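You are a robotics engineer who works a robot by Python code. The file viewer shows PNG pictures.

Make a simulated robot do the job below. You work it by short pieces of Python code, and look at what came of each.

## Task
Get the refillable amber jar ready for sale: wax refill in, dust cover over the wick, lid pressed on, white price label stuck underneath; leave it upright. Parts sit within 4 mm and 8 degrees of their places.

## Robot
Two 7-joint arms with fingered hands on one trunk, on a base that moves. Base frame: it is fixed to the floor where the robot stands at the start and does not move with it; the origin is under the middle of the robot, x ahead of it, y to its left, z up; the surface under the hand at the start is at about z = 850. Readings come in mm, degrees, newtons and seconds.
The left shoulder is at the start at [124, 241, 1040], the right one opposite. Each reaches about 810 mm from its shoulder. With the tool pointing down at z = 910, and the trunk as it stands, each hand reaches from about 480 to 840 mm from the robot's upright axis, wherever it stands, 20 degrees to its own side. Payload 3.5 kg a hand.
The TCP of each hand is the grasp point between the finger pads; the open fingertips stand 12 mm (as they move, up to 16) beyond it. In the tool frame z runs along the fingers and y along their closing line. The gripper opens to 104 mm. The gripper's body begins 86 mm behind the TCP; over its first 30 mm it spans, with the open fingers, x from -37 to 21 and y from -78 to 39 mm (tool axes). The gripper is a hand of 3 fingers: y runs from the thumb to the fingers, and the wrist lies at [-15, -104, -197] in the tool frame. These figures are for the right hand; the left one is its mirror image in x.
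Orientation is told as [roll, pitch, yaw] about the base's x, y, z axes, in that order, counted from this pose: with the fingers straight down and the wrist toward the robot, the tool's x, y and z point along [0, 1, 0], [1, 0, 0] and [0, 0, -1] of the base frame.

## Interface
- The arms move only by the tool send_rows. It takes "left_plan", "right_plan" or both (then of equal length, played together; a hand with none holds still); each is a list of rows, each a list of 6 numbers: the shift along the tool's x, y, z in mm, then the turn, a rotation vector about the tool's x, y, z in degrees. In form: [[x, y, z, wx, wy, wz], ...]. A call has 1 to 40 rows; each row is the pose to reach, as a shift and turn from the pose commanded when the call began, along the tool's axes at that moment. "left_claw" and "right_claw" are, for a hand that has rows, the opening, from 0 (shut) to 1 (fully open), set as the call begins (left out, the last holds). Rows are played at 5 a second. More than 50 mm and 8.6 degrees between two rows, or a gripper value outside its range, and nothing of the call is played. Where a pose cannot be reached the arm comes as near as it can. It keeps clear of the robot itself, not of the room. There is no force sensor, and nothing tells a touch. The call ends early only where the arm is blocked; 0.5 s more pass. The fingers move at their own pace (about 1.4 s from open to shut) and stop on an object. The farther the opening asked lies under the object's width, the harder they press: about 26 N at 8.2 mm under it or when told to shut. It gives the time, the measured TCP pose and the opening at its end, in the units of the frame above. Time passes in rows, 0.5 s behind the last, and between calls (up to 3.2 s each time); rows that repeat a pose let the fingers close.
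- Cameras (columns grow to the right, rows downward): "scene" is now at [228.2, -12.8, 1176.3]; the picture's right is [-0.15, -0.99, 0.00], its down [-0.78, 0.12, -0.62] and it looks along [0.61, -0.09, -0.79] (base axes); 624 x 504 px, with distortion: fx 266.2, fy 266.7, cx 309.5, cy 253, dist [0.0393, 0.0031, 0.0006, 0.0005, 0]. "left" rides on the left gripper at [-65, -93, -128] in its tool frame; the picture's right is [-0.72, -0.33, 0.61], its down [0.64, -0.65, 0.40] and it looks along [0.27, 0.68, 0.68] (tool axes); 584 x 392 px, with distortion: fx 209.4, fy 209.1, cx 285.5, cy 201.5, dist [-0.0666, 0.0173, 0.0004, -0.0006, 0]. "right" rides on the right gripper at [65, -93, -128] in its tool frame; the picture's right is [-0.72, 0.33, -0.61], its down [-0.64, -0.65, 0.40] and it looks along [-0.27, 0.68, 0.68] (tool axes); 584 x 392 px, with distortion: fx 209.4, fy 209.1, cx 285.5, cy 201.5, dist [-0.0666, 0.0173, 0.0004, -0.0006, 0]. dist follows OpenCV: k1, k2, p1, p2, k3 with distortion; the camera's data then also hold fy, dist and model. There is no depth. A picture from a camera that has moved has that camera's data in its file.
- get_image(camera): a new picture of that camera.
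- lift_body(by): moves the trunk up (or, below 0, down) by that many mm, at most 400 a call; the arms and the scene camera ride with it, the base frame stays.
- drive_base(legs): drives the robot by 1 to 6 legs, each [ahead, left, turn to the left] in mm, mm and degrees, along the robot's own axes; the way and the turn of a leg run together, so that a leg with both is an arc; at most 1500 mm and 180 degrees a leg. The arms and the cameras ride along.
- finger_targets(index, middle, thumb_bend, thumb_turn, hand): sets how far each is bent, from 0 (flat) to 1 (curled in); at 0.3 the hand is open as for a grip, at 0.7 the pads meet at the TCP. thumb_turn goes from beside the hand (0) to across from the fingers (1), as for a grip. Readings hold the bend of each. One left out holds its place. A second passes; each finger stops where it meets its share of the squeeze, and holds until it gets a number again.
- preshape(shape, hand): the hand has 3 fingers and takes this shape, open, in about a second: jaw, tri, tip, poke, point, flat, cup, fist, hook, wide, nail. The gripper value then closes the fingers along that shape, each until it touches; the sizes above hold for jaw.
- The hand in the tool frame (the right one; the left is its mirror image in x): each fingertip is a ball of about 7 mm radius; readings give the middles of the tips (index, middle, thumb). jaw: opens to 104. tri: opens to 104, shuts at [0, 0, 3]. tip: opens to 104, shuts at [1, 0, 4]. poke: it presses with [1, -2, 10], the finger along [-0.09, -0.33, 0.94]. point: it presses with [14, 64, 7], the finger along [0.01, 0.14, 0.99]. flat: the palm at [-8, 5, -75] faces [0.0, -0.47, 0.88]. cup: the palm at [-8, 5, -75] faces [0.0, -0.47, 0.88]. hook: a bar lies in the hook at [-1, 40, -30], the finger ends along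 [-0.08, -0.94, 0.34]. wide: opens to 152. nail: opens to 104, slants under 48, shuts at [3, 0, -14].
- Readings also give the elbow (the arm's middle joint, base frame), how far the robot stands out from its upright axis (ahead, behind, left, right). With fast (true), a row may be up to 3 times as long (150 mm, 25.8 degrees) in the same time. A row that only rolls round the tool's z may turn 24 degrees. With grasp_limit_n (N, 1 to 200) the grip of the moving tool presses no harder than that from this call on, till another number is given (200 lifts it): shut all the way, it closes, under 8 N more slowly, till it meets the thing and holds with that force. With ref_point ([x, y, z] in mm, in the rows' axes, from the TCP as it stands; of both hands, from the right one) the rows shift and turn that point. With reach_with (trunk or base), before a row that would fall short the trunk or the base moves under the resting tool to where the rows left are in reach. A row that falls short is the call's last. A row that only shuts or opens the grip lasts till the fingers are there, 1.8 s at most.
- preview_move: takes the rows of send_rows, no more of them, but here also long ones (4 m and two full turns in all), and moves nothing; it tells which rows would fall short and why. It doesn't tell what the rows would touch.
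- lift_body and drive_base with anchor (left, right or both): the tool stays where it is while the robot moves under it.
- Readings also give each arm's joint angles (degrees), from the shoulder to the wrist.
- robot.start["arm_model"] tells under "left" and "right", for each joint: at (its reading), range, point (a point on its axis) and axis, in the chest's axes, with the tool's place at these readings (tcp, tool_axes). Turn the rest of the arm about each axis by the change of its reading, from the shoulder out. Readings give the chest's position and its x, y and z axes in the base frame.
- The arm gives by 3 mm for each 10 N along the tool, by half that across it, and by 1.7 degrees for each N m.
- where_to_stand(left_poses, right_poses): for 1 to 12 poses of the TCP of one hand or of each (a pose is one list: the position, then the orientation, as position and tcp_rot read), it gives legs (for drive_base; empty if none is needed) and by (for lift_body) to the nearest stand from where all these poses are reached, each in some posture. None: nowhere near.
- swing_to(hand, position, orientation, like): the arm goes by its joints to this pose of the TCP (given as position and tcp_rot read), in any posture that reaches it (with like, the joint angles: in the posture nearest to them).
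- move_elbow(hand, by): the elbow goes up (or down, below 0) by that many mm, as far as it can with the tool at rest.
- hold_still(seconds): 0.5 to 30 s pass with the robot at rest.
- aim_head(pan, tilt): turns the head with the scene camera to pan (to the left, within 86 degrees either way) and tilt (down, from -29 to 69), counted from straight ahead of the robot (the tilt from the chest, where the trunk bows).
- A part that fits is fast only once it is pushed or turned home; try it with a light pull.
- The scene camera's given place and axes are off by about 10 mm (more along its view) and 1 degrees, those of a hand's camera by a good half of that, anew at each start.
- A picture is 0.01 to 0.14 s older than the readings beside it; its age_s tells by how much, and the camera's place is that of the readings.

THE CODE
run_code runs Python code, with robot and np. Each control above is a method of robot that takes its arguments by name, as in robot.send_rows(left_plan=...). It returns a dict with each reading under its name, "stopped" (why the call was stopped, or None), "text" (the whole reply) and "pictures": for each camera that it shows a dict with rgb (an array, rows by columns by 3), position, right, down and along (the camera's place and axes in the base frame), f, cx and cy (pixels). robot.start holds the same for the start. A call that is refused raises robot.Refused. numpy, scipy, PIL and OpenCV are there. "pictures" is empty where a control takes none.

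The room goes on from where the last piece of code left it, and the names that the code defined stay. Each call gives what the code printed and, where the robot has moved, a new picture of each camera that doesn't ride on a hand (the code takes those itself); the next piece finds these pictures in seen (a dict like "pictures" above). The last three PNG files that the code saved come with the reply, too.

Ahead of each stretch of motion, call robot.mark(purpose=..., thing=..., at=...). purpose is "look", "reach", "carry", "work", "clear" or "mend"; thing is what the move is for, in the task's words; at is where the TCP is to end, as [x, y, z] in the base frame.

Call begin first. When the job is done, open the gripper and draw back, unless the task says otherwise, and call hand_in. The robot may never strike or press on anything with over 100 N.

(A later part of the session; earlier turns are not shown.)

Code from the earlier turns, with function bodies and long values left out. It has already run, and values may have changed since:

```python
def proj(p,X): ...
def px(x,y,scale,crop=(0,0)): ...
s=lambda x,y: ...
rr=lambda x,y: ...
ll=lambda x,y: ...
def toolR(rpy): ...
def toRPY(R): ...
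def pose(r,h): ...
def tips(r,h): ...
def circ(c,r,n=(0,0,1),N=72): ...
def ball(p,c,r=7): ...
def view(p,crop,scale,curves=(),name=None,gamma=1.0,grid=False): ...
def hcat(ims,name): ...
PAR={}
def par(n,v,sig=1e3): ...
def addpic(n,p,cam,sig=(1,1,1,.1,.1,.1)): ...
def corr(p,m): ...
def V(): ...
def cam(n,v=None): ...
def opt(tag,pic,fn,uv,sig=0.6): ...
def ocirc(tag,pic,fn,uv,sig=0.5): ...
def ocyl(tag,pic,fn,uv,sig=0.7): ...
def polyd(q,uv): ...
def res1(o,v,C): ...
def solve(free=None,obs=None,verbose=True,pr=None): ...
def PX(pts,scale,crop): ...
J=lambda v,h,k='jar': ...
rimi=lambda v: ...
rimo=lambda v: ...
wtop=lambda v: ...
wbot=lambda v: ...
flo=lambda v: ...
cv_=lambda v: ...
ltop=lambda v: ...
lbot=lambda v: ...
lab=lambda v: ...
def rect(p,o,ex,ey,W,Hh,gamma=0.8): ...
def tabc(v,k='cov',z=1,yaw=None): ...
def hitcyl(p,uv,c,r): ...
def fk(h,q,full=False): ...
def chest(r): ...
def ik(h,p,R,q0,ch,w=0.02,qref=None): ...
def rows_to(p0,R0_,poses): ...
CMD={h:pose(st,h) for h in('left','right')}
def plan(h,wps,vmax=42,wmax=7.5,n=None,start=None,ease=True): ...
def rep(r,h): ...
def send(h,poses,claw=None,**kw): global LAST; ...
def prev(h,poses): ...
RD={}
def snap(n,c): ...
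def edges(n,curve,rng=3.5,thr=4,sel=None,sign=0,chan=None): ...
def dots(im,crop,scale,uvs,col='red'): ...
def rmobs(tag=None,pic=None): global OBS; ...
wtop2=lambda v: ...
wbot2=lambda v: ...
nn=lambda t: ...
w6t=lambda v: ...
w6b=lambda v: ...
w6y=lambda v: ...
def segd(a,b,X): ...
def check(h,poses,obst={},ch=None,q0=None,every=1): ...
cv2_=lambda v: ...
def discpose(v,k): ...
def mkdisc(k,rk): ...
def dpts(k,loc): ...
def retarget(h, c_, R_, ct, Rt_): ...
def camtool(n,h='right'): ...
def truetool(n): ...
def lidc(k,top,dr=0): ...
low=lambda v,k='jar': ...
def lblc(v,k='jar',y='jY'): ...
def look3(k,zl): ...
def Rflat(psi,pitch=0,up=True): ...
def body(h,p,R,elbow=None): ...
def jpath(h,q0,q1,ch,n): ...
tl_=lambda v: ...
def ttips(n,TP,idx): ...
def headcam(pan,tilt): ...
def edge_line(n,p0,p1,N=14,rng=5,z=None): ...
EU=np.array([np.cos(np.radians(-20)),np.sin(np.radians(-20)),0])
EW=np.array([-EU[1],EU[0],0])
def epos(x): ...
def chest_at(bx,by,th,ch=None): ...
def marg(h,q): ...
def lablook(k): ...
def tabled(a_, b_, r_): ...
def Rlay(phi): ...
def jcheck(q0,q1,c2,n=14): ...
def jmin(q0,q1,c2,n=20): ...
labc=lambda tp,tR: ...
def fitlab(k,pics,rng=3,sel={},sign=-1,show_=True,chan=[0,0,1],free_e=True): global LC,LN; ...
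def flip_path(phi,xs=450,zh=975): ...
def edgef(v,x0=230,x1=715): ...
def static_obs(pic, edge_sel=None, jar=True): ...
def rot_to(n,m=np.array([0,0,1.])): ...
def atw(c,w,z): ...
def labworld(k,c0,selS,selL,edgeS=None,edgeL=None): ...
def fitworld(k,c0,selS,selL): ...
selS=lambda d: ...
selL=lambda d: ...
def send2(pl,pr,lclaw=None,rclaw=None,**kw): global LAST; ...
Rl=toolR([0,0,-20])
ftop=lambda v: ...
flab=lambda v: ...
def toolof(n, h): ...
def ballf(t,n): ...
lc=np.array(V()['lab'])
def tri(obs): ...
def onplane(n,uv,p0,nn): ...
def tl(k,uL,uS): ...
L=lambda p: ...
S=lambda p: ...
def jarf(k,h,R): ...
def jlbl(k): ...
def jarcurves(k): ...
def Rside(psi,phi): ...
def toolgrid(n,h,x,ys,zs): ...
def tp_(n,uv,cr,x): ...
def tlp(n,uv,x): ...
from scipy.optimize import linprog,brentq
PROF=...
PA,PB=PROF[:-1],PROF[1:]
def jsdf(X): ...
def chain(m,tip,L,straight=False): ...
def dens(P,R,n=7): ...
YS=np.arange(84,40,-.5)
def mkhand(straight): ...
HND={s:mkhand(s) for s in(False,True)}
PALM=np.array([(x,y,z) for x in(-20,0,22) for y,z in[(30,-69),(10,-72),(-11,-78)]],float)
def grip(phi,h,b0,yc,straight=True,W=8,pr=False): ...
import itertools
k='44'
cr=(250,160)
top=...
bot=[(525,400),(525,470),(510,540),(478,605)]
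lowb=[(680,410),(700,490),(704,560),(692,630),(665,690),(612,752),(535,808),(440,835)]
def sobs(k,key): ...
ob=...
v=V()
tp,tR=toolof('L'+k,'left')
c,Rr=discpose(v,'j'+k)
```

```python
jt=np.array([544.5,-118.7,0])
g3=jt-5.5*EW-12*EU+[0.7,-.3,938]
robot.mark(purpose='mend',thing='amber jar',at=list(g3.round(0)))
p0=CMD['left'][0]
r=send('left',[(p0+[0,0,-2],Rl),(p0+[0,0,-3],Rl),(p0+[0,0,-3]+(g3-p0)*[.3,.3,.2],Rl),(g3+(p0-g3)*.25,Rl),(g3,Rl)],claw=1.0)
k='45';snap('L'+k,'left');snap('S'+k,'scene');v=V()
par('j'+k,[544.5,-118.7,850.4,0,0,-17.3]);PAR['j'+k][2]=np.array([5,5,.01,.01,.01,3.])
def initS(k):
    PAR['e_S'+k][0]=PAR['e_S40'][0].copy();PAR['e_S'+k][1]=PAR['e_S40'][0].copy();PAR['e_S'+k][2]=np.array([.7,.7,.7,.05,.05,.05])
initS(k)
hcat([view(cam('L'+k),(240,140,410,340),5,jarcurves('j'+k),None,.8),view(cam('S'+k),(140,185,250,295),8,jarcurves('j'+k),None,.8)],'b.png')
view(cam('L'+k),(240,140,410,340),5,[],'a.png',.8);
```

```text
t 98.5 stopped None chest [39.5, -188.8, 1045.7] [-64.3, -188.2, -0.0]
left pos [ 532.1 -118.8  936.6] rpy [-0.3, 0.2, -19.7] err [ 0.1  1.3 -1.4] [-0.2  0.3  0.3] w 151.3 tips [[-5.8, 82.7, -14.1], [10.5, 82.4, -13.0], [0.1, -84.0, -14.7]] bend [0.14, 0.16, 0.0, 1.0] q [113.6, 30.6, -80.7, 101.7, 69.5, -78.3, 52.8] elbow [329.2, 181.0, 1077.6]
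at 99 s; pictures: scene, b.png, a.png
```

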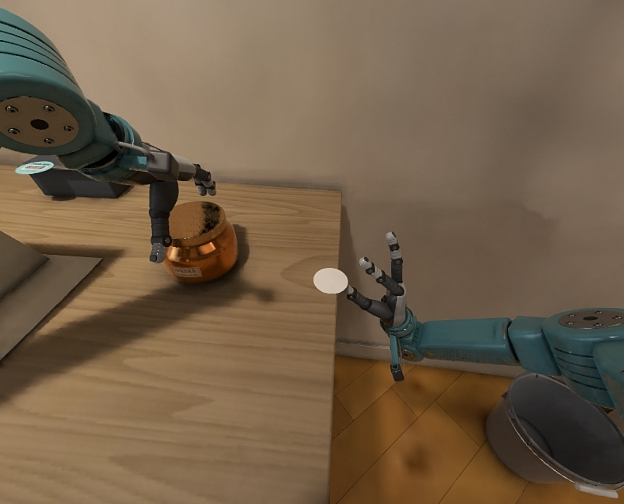

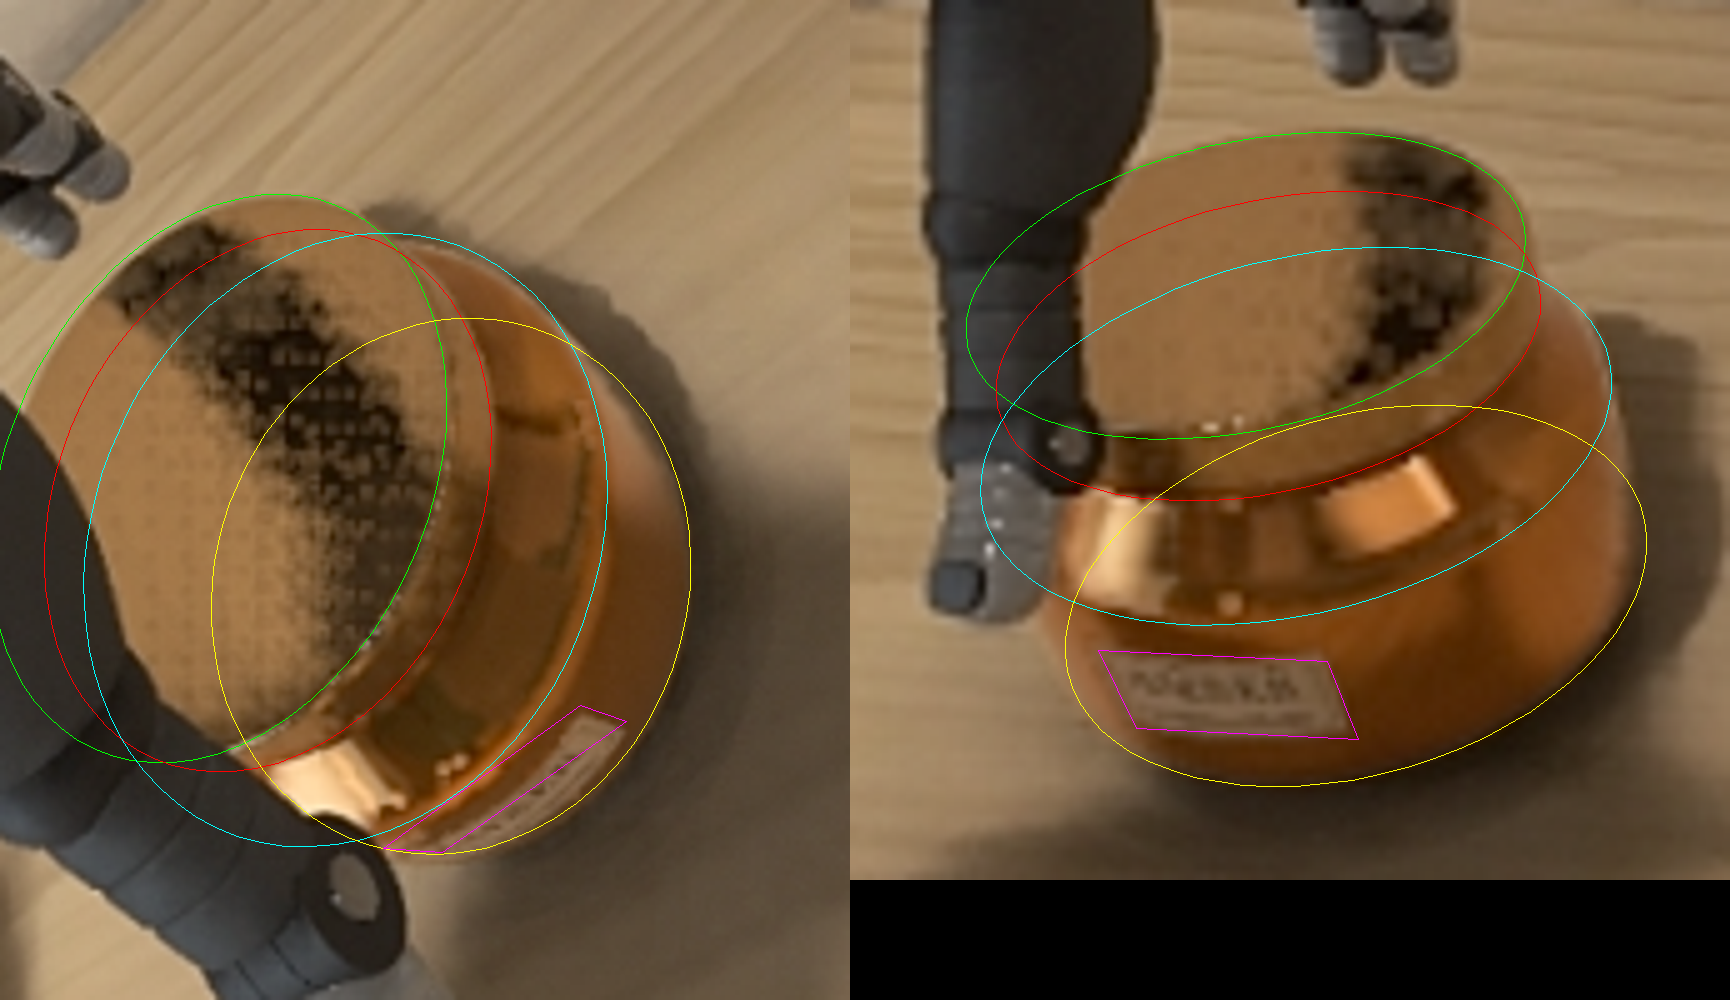

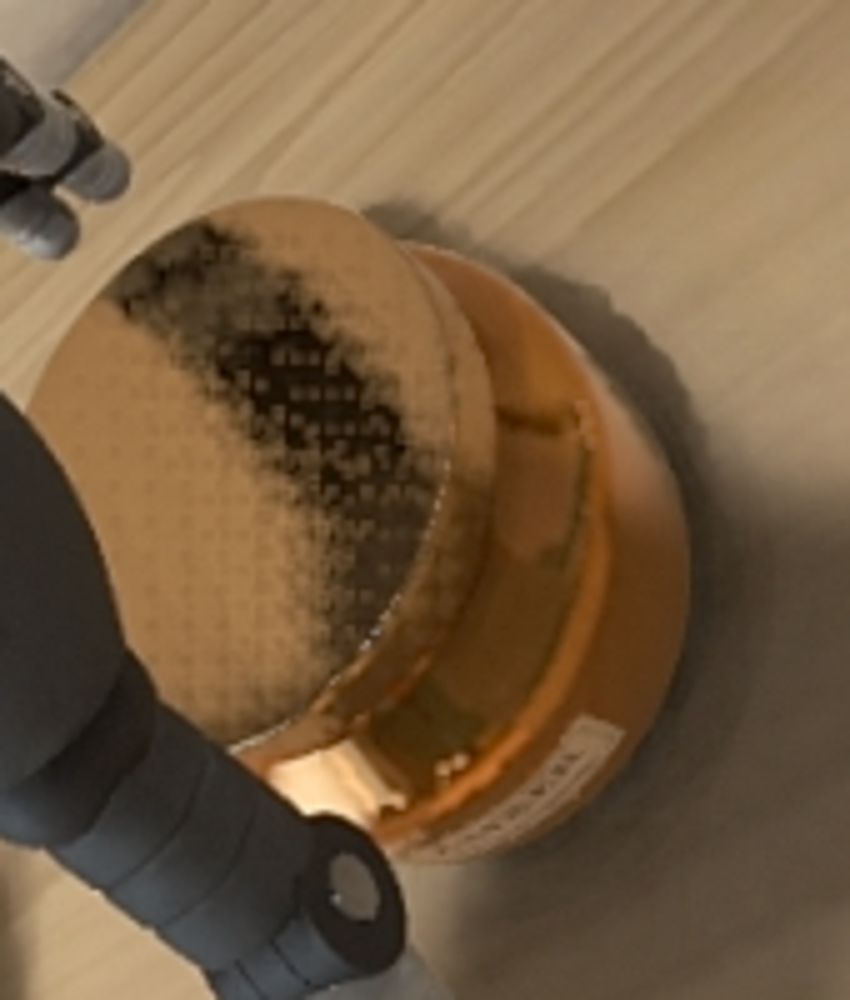

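```python
r=robot.finger_targets(middle=0.5,thumb_bend=0.65,hand='left');LAST=r;print(r['time_s'],r['stopped']);rep(r,'left');print(tips(r,'left'))
k='46';snap('L'+k,'left');snap('S'+k,'scene');initS(k)
hcat([view(cam('L'+k),(230,130,410,340),5,[],None,.8),view(cam('S'+k),(140,170,250,295),8,jarcurves('j45'),None,.8)],'b.png')
```

```text
99.8 None
left pos [ 532.  -119.2  937. ] rpy [-0.2, 0.0, -19.7] err [-0.   0.9 -1. ] [-0.2  0.1  0.3] w 112.7 tips [[-6.3, 82.6, -13.8], [12.2, 65.5, -1.1], [15.3, -42.5, 2.6]] bend [0.14, 0.27, 0.05, 1.0] q [113.6, 30.6, -80.7, 101.9, 69.2, -78.2, 53.0] elbow [329.2, 181.0, 1077.6]
[[ 607.65801802 -152.92994508  950.82190703]
 [ 597.78015213 -129.79025378  938.05740735]
 [ 497.1419685   -90.47758444  934.34660887]]
at 100 s; pictures: scene, b.png
```

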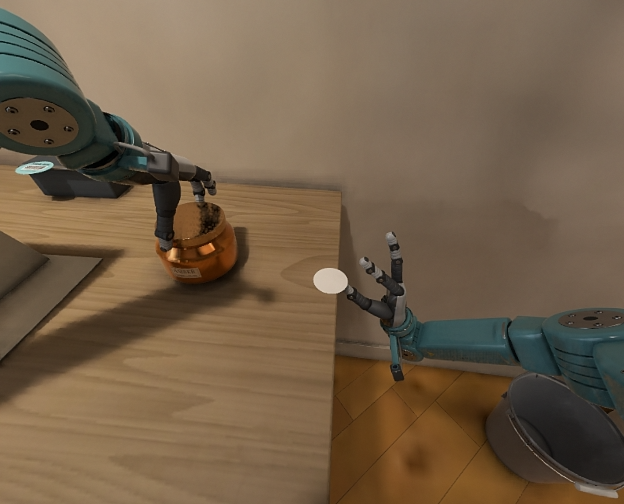

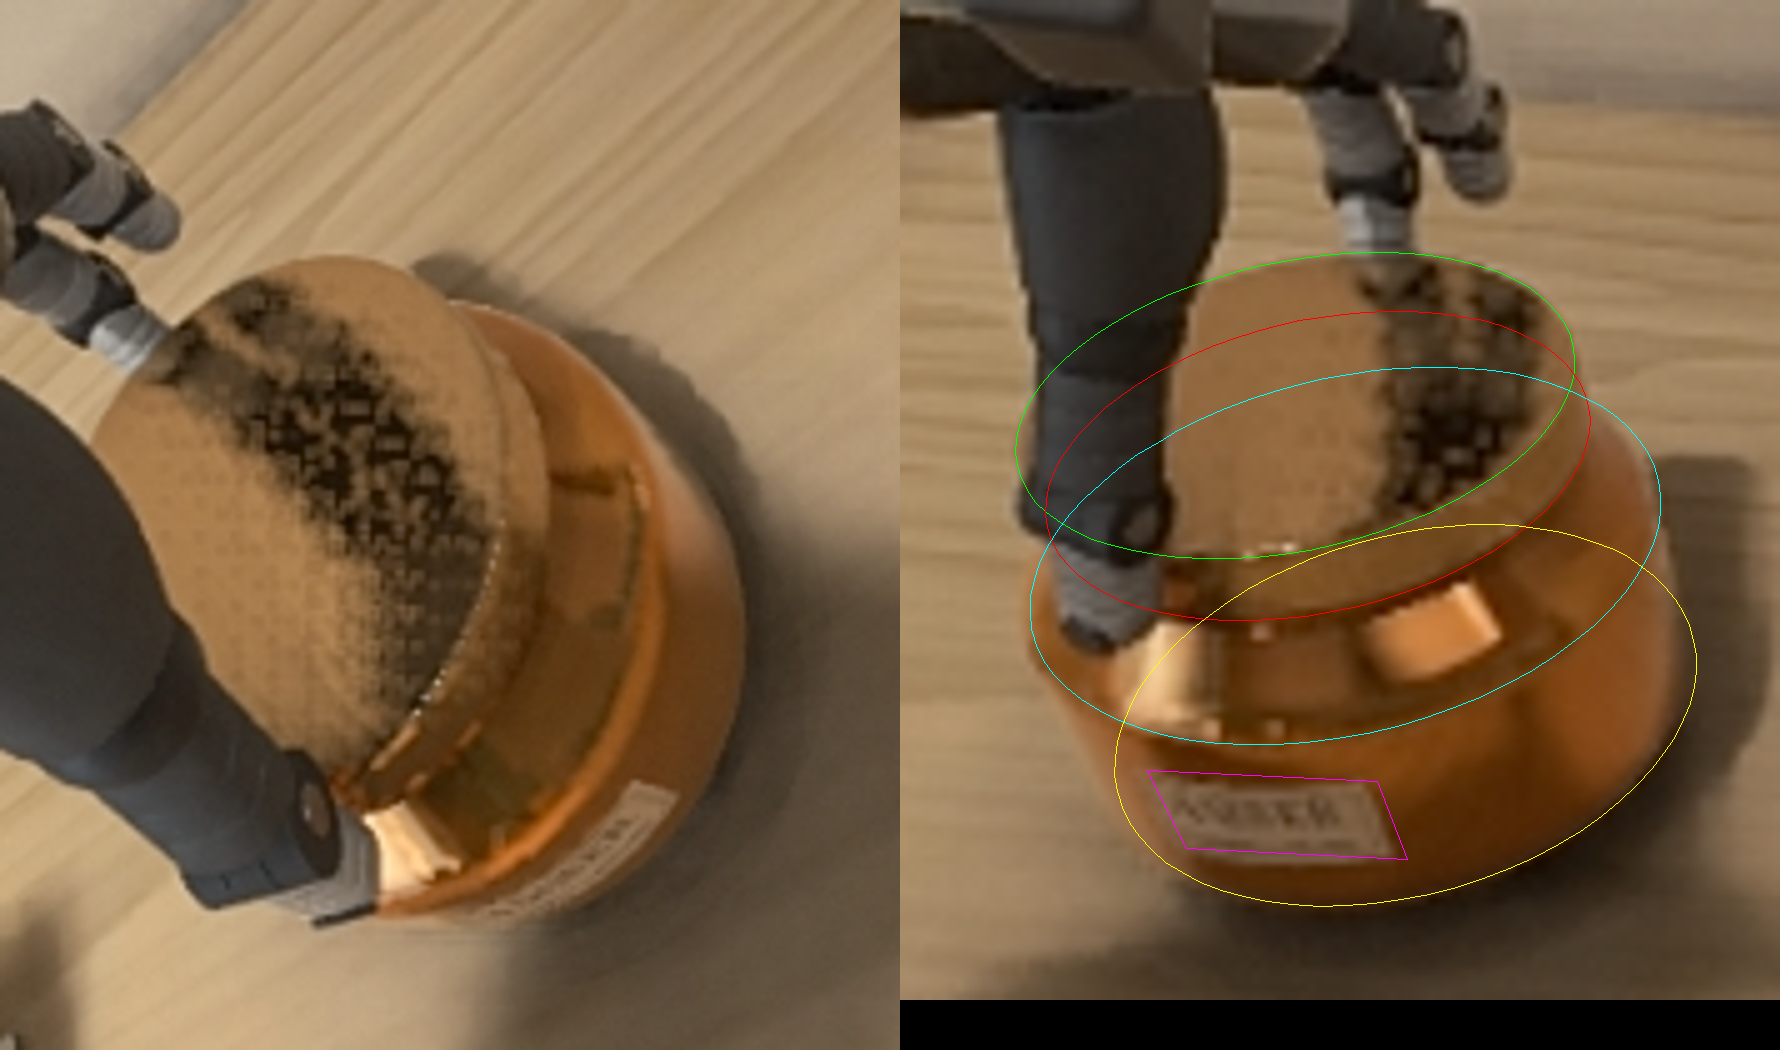

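```python
r=prev('left',[CMD['left']])
k='47';snap('L'+k,'left');snap('S'+k,'scene');initS(k)
hcat([view(cam('L'+k),(170,130,410,370),4,[],None,.6),view(cam('S'+k),(140,170,250,295),8,jarcurves('j45'),None,.7)],'b.png')
```

```text
every row is in reach
left fingertips at the last pose, as now bent (base frame): [[607.0, -153.0, 951.0], [598.0, -131.0, 939.0], [498.0, -90.0, 934.0]]
at 100 s; pictures: scene, b.png
```

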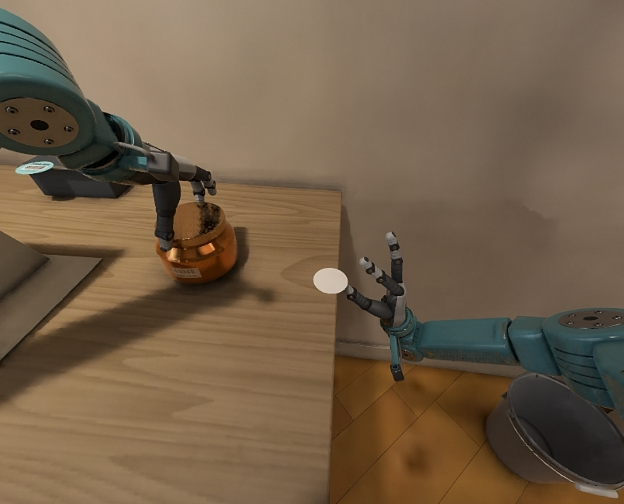

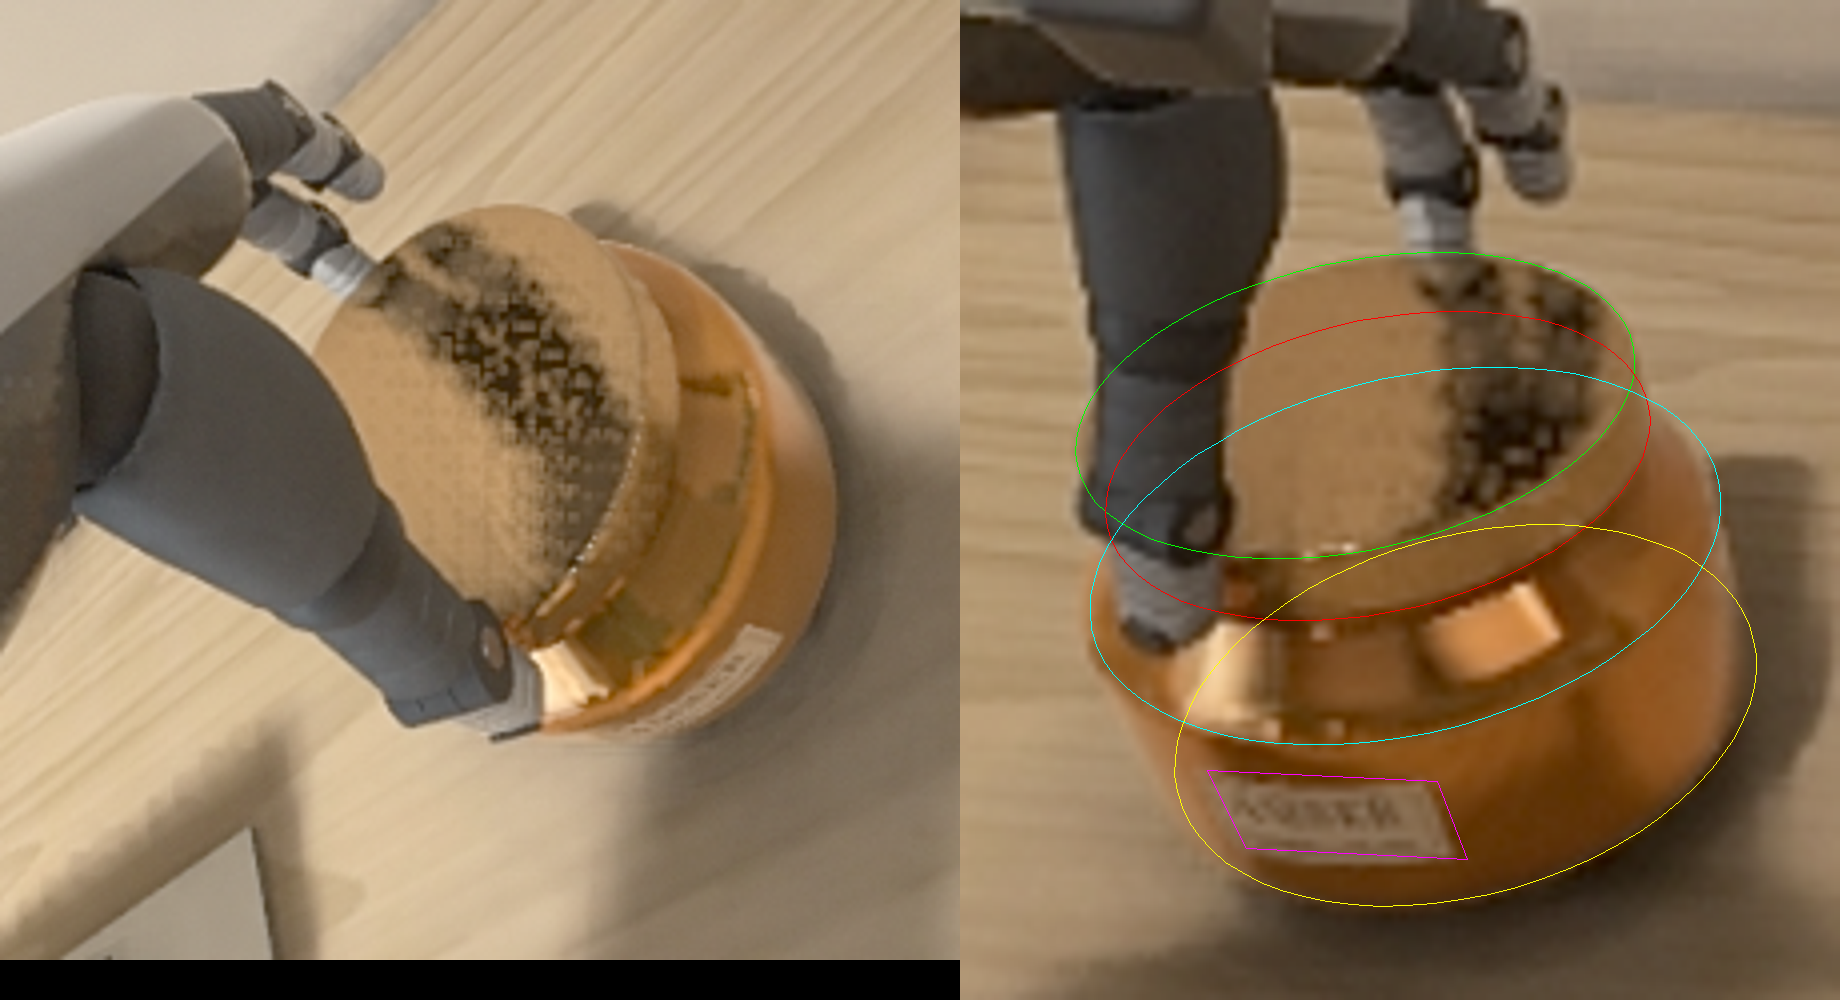

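```python
r=robot.finger_targets(middle=0.21,hand='left');LAST=r;print(r['time_s'],r['stopped']);rep(r,'left');print(tips(r,'left'))
k='48';snap('L'+k,'left');snap('S'+k,'scene');initS(k)
hcat([view(cam('L'+k),(230,130,410,340),5,jarcurves('j45'),None,.7),view(cam('S'+k),(140,170,250,295),8,jarcurves('j45'),None,.7)],'b.png')
```

```text
100.8 None
left pos [ 532.  -118.9  936.7] rpy [-0.1, 0.2, -19.7] err [-0.   1.2 -1.3] [-0.   0.2  0.3] w 114.2 tips [[-6.3, 82.6, -13.8], [11.6, 75.3, -5.0], [15.1, -44.0, 2.1]] bend [0.14, 0.21, 0.33, 1.0] q [113.6, 30.6, -80.7, 101.7, 69.5, -78.3, 52.8] elbow [329.2, 181.0, 1077.6]
[[ 607.69480309 -152.66872942  950.2225626 ]
 [ 606.82190604 -133.35972033  941.41687019]
 [ 495.65745561  -89.85266405  934.72725036]]
at 101 s; pictures: scene, b.png
```

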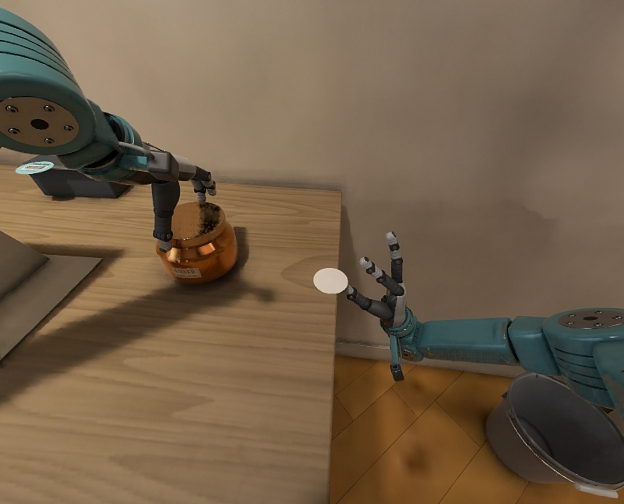

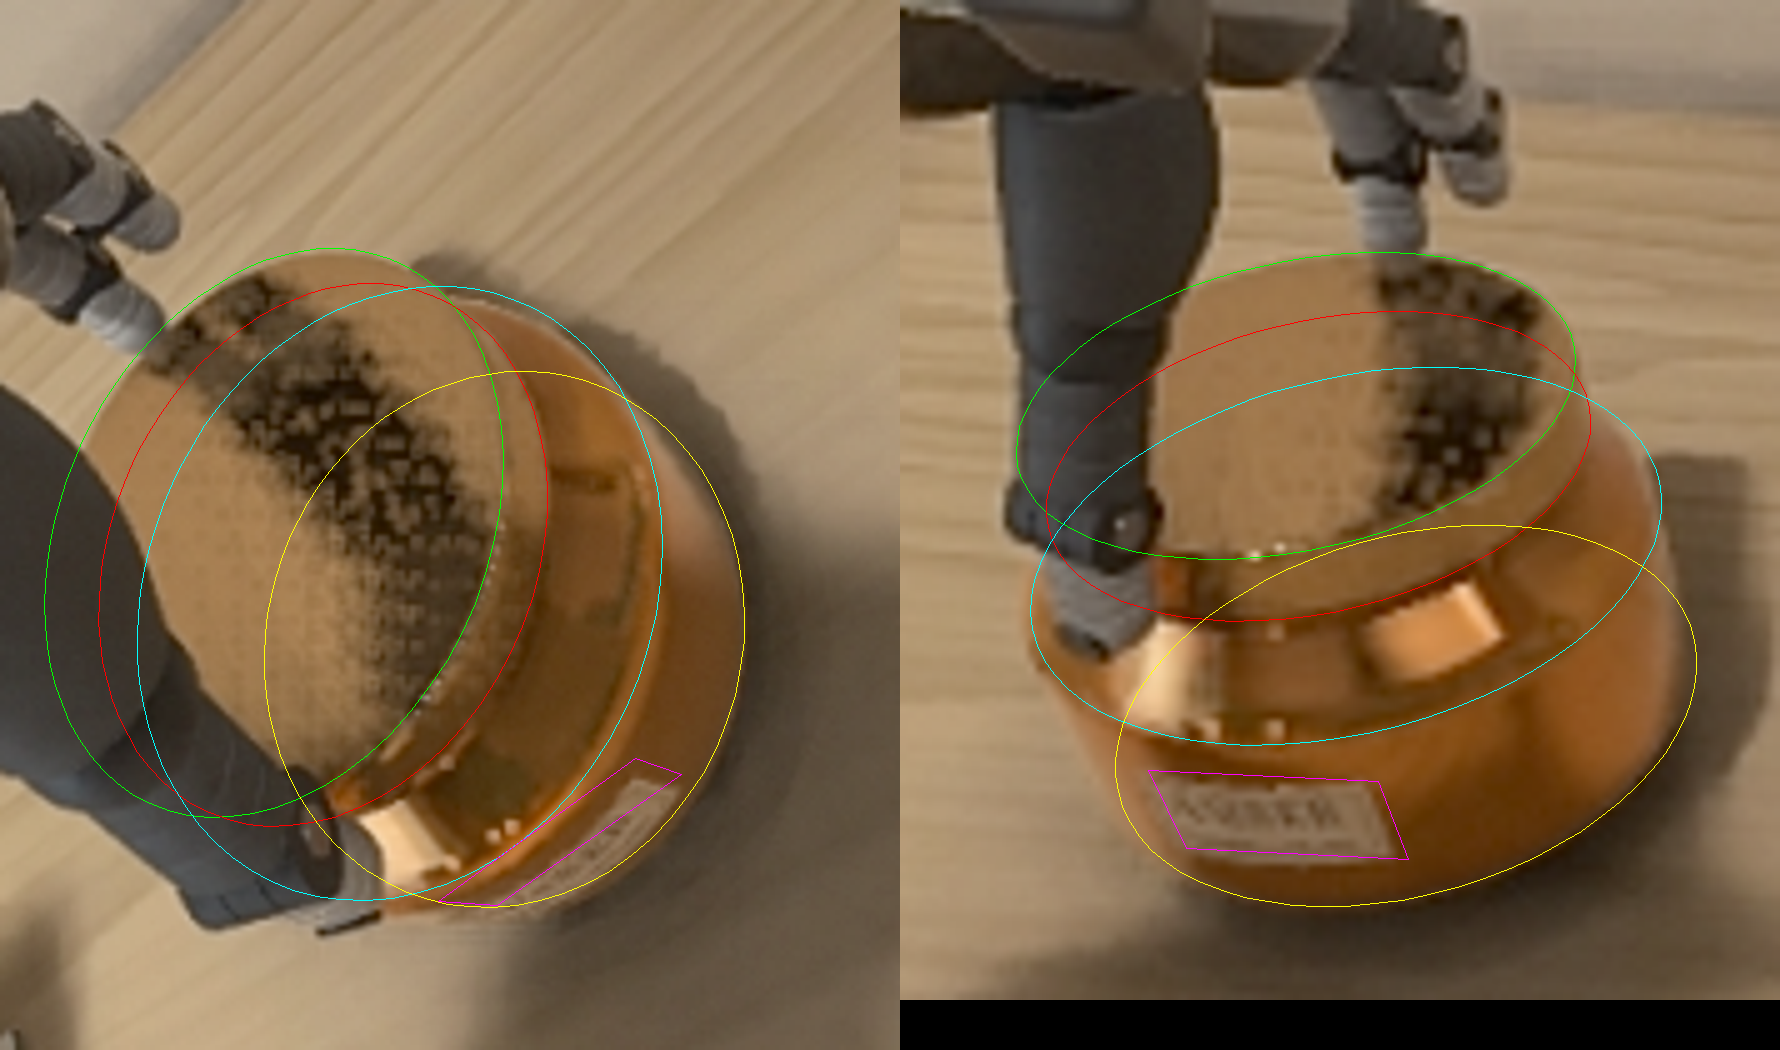

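```python
g4=g3-9.3*EW-2.8*EU+[0,0,-2]
r=send('left',[(g3-3*EW-2.5*EU+[0,0,-.7],Rl),(g4,Rl)])
r=robot.finger_targets(middle=0.5,thumb_bend=0.65,hand='left');LAST=r;print(r['time_s'],r['stopped']);rep(r,'left');T=tips(r,'left');print(T,(T[1]+T[2])/2,np.linalg.norm(T[1]-T[2]))
k='49';snap('L'+k,'left');snap('S'+k,'scene');initS(k)
hcat([view(cam('L'+k),(210,130,390,350),4.5,jarcurves('j45'),None,.7),view(cam('S'+k),(140,170,250,295),8,jarcurves('j45'),None,.7)],'b.png')
```

```text
t 101.7 stopped None chest [39.5, -188.7, 1045.7] [-64.3, -188.2, -0.0]
left pos [ 525.8 -126.   934.9] rpy [-0.1, 0.2, -19.7] err [-0.4  1.8 -1.1] [-0.   0.2  0.3] w 113.5 tips [[-6.3, 82.6, -13.8], [12.4, 75.0, -2.0], [17.3, -42.5, 1.8]] bend [0.14, 0.21, 0.32, 1.0] q [113.5, 29.9, -80.7, 102.8, 68.9, -78.9, 54.5] elbow [332.6, 176.3, 1073.9]
102.9 None
left pos [ 527.3 -126.4  936.1] rpy [-0.2, 0.0, -19.8] err [1.1 1.4 0.1] [-0.2  0.1  0.2] w 124.6 tips [[-6.3, 82.6, -13.8], [11.8, 58.3, 5.2], [15.8, -52.7, -0.2]] bend [0.14, 0.3, 0.33, 1.0] q [113.5, 29.8, -80.7, 102.7, 68.7, -78.7, 54.4] elbow [334.0, 176.5, 1076.9]
[[ 602.89903296 -160.26194179  949.92190703]
 [ 586.14428337 -135.06317361  930.85884199]
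 [ 483.06784649  -93.68202916  936.24484649]] [ 534.60606493 -114.37260139  933.55184424] 111.20323736294733
at 103 s; pictures: scene, b.png
```

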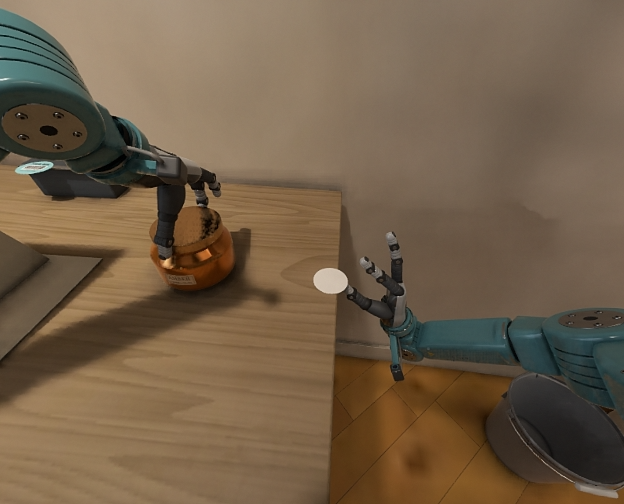

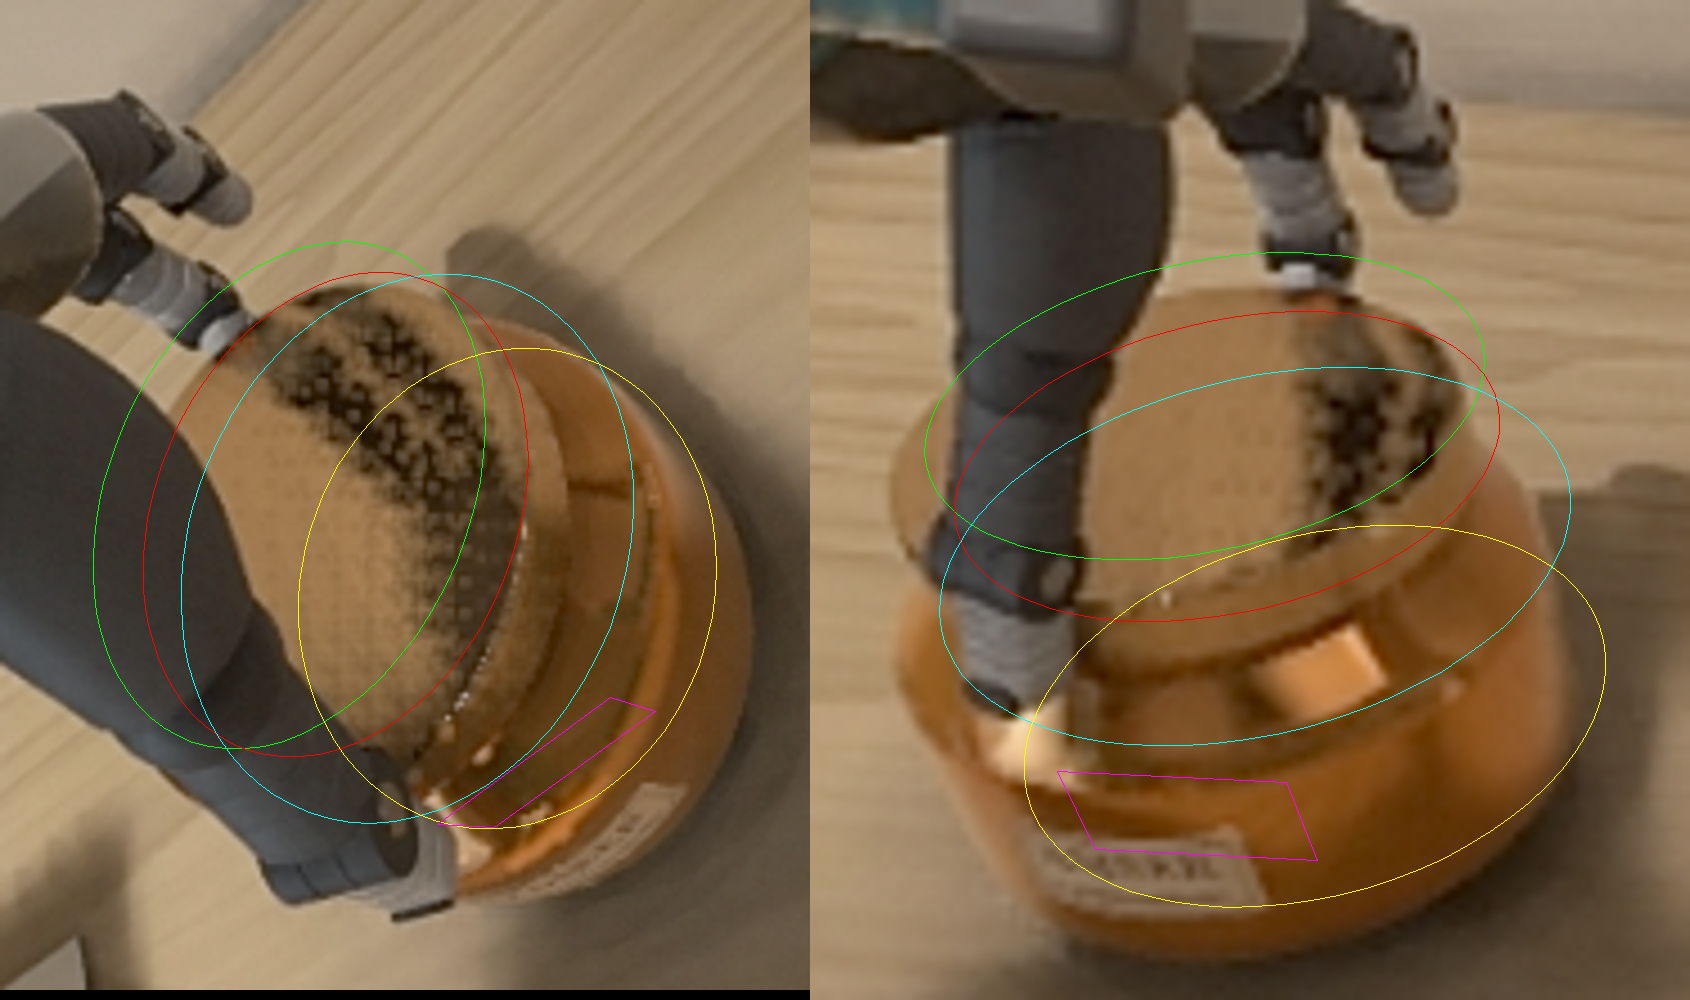

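```python
r=prev('left',[CMD['left']])
k='50';snap('L'+k,'left');snap('S'+k,'scene');initS(k)
par('j50',[534.6,-114.4,850.4,0,0,-17.3]);PAR['j50'][2]=np.array([5,5,.01,.01,.01,3.])
hcat([view(cam('L'+k),(210,130,390,350),4.5,jarcurves('j50'),None,.7),view(cam('S'+k),(140,170,250,295),8,jarcurves('j50'),None,.7)],'b.png')
```

```text
every row is in reach
left fingertips at the last pose, as now bent (base frame): [[601.0, -161.0, 949.0], [578.0, -135.0, 929.0], [475.0, -92.0, 937.0]]
at 103 s; pictures: scene, b.png
```

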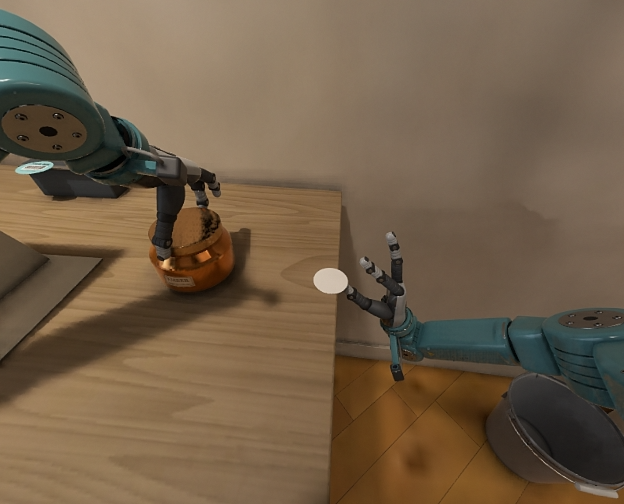

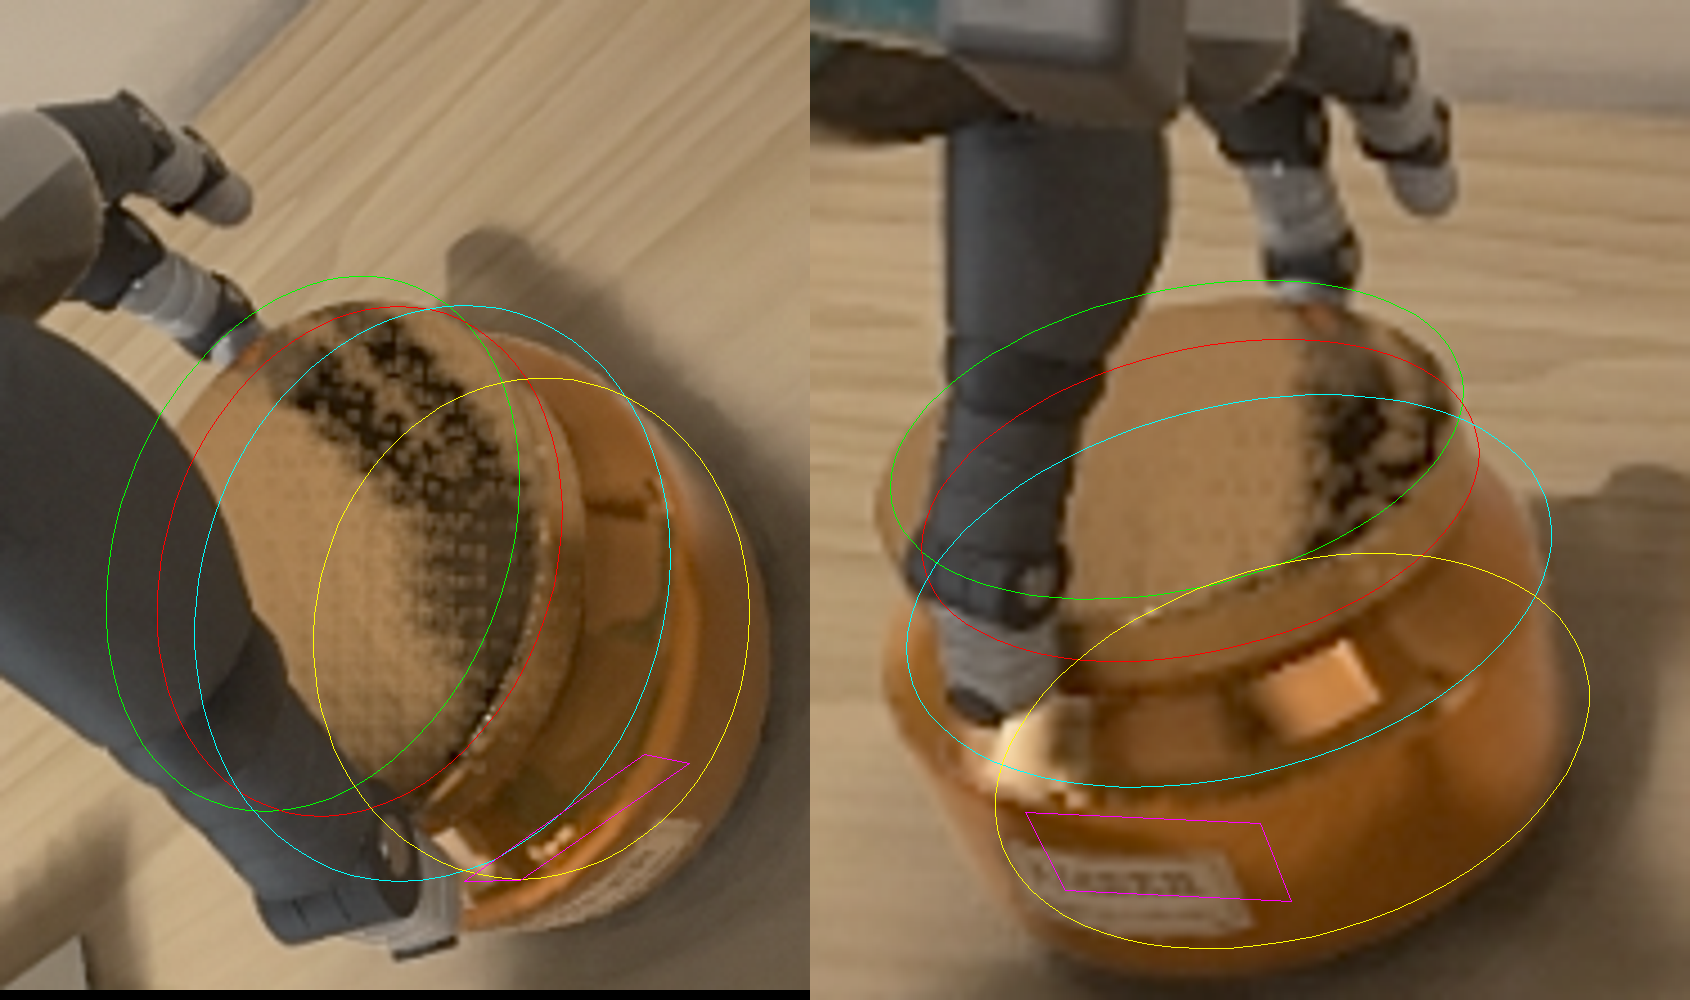

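```python
robot.mark(purpose='carry',thing='amber jar',at=[447,-334,936])
r=send('left',[(g4+[0,0,z],Rl) for z in(2,5,8,10.5,12)])
T=tips(r,'left');print(T,(T[1]+T[2])/2,np.linalg.norm(T[1]-T[2]))
k='51';snap('L'+k,'left');snap('S'+k,'scene');initS(k)
par('j50',[527.6,-112.2,850.4,0,0,-17.3])
hcat([view(cam('L'+k_),(230,170,400,360),5,[],None,.7) for k_ in('50','51')],'a.png')
hcat([view(cam('S'+k_),(140,180,250,305),7,jarcurves('j50'),None,.7) for k_ in('50','51')],'b.png')
```

```text
t 104.6 stopped None chest [39.7, -188.4, 1044.5] [-64.3, -188.2, -0.0]
left pos [ 525.1 -128.   946.7] rpy [-0.3, 0.2, -19.7] err [-1.1 -0.2 -1.3] [-0.2  0.3  0.3] w 133.2 tips [[-6.3, 82.6, -13.8], [10.4, 48.3, 7.6], [16.6, -63.0, -3.0]] bend [0.14, 0.37, 0.07, 1.0] q [115.6, 29.6, -81.1, 101.8, 70.8, -79.1, 54.1] elbow [333.4, 175.9, 1084.5]
[[ 600.81113882 -161.72333146  960.24438532]
 [ 574.03992393 -134.51889985  938.87709832]
 [ 471.39828993  -91.1235705   949.83293517]] [ 522.71910693 -112.82123517  944.35501675] 111.9753990839059
at 105 s; pictures: scene, a.png, b.png
```

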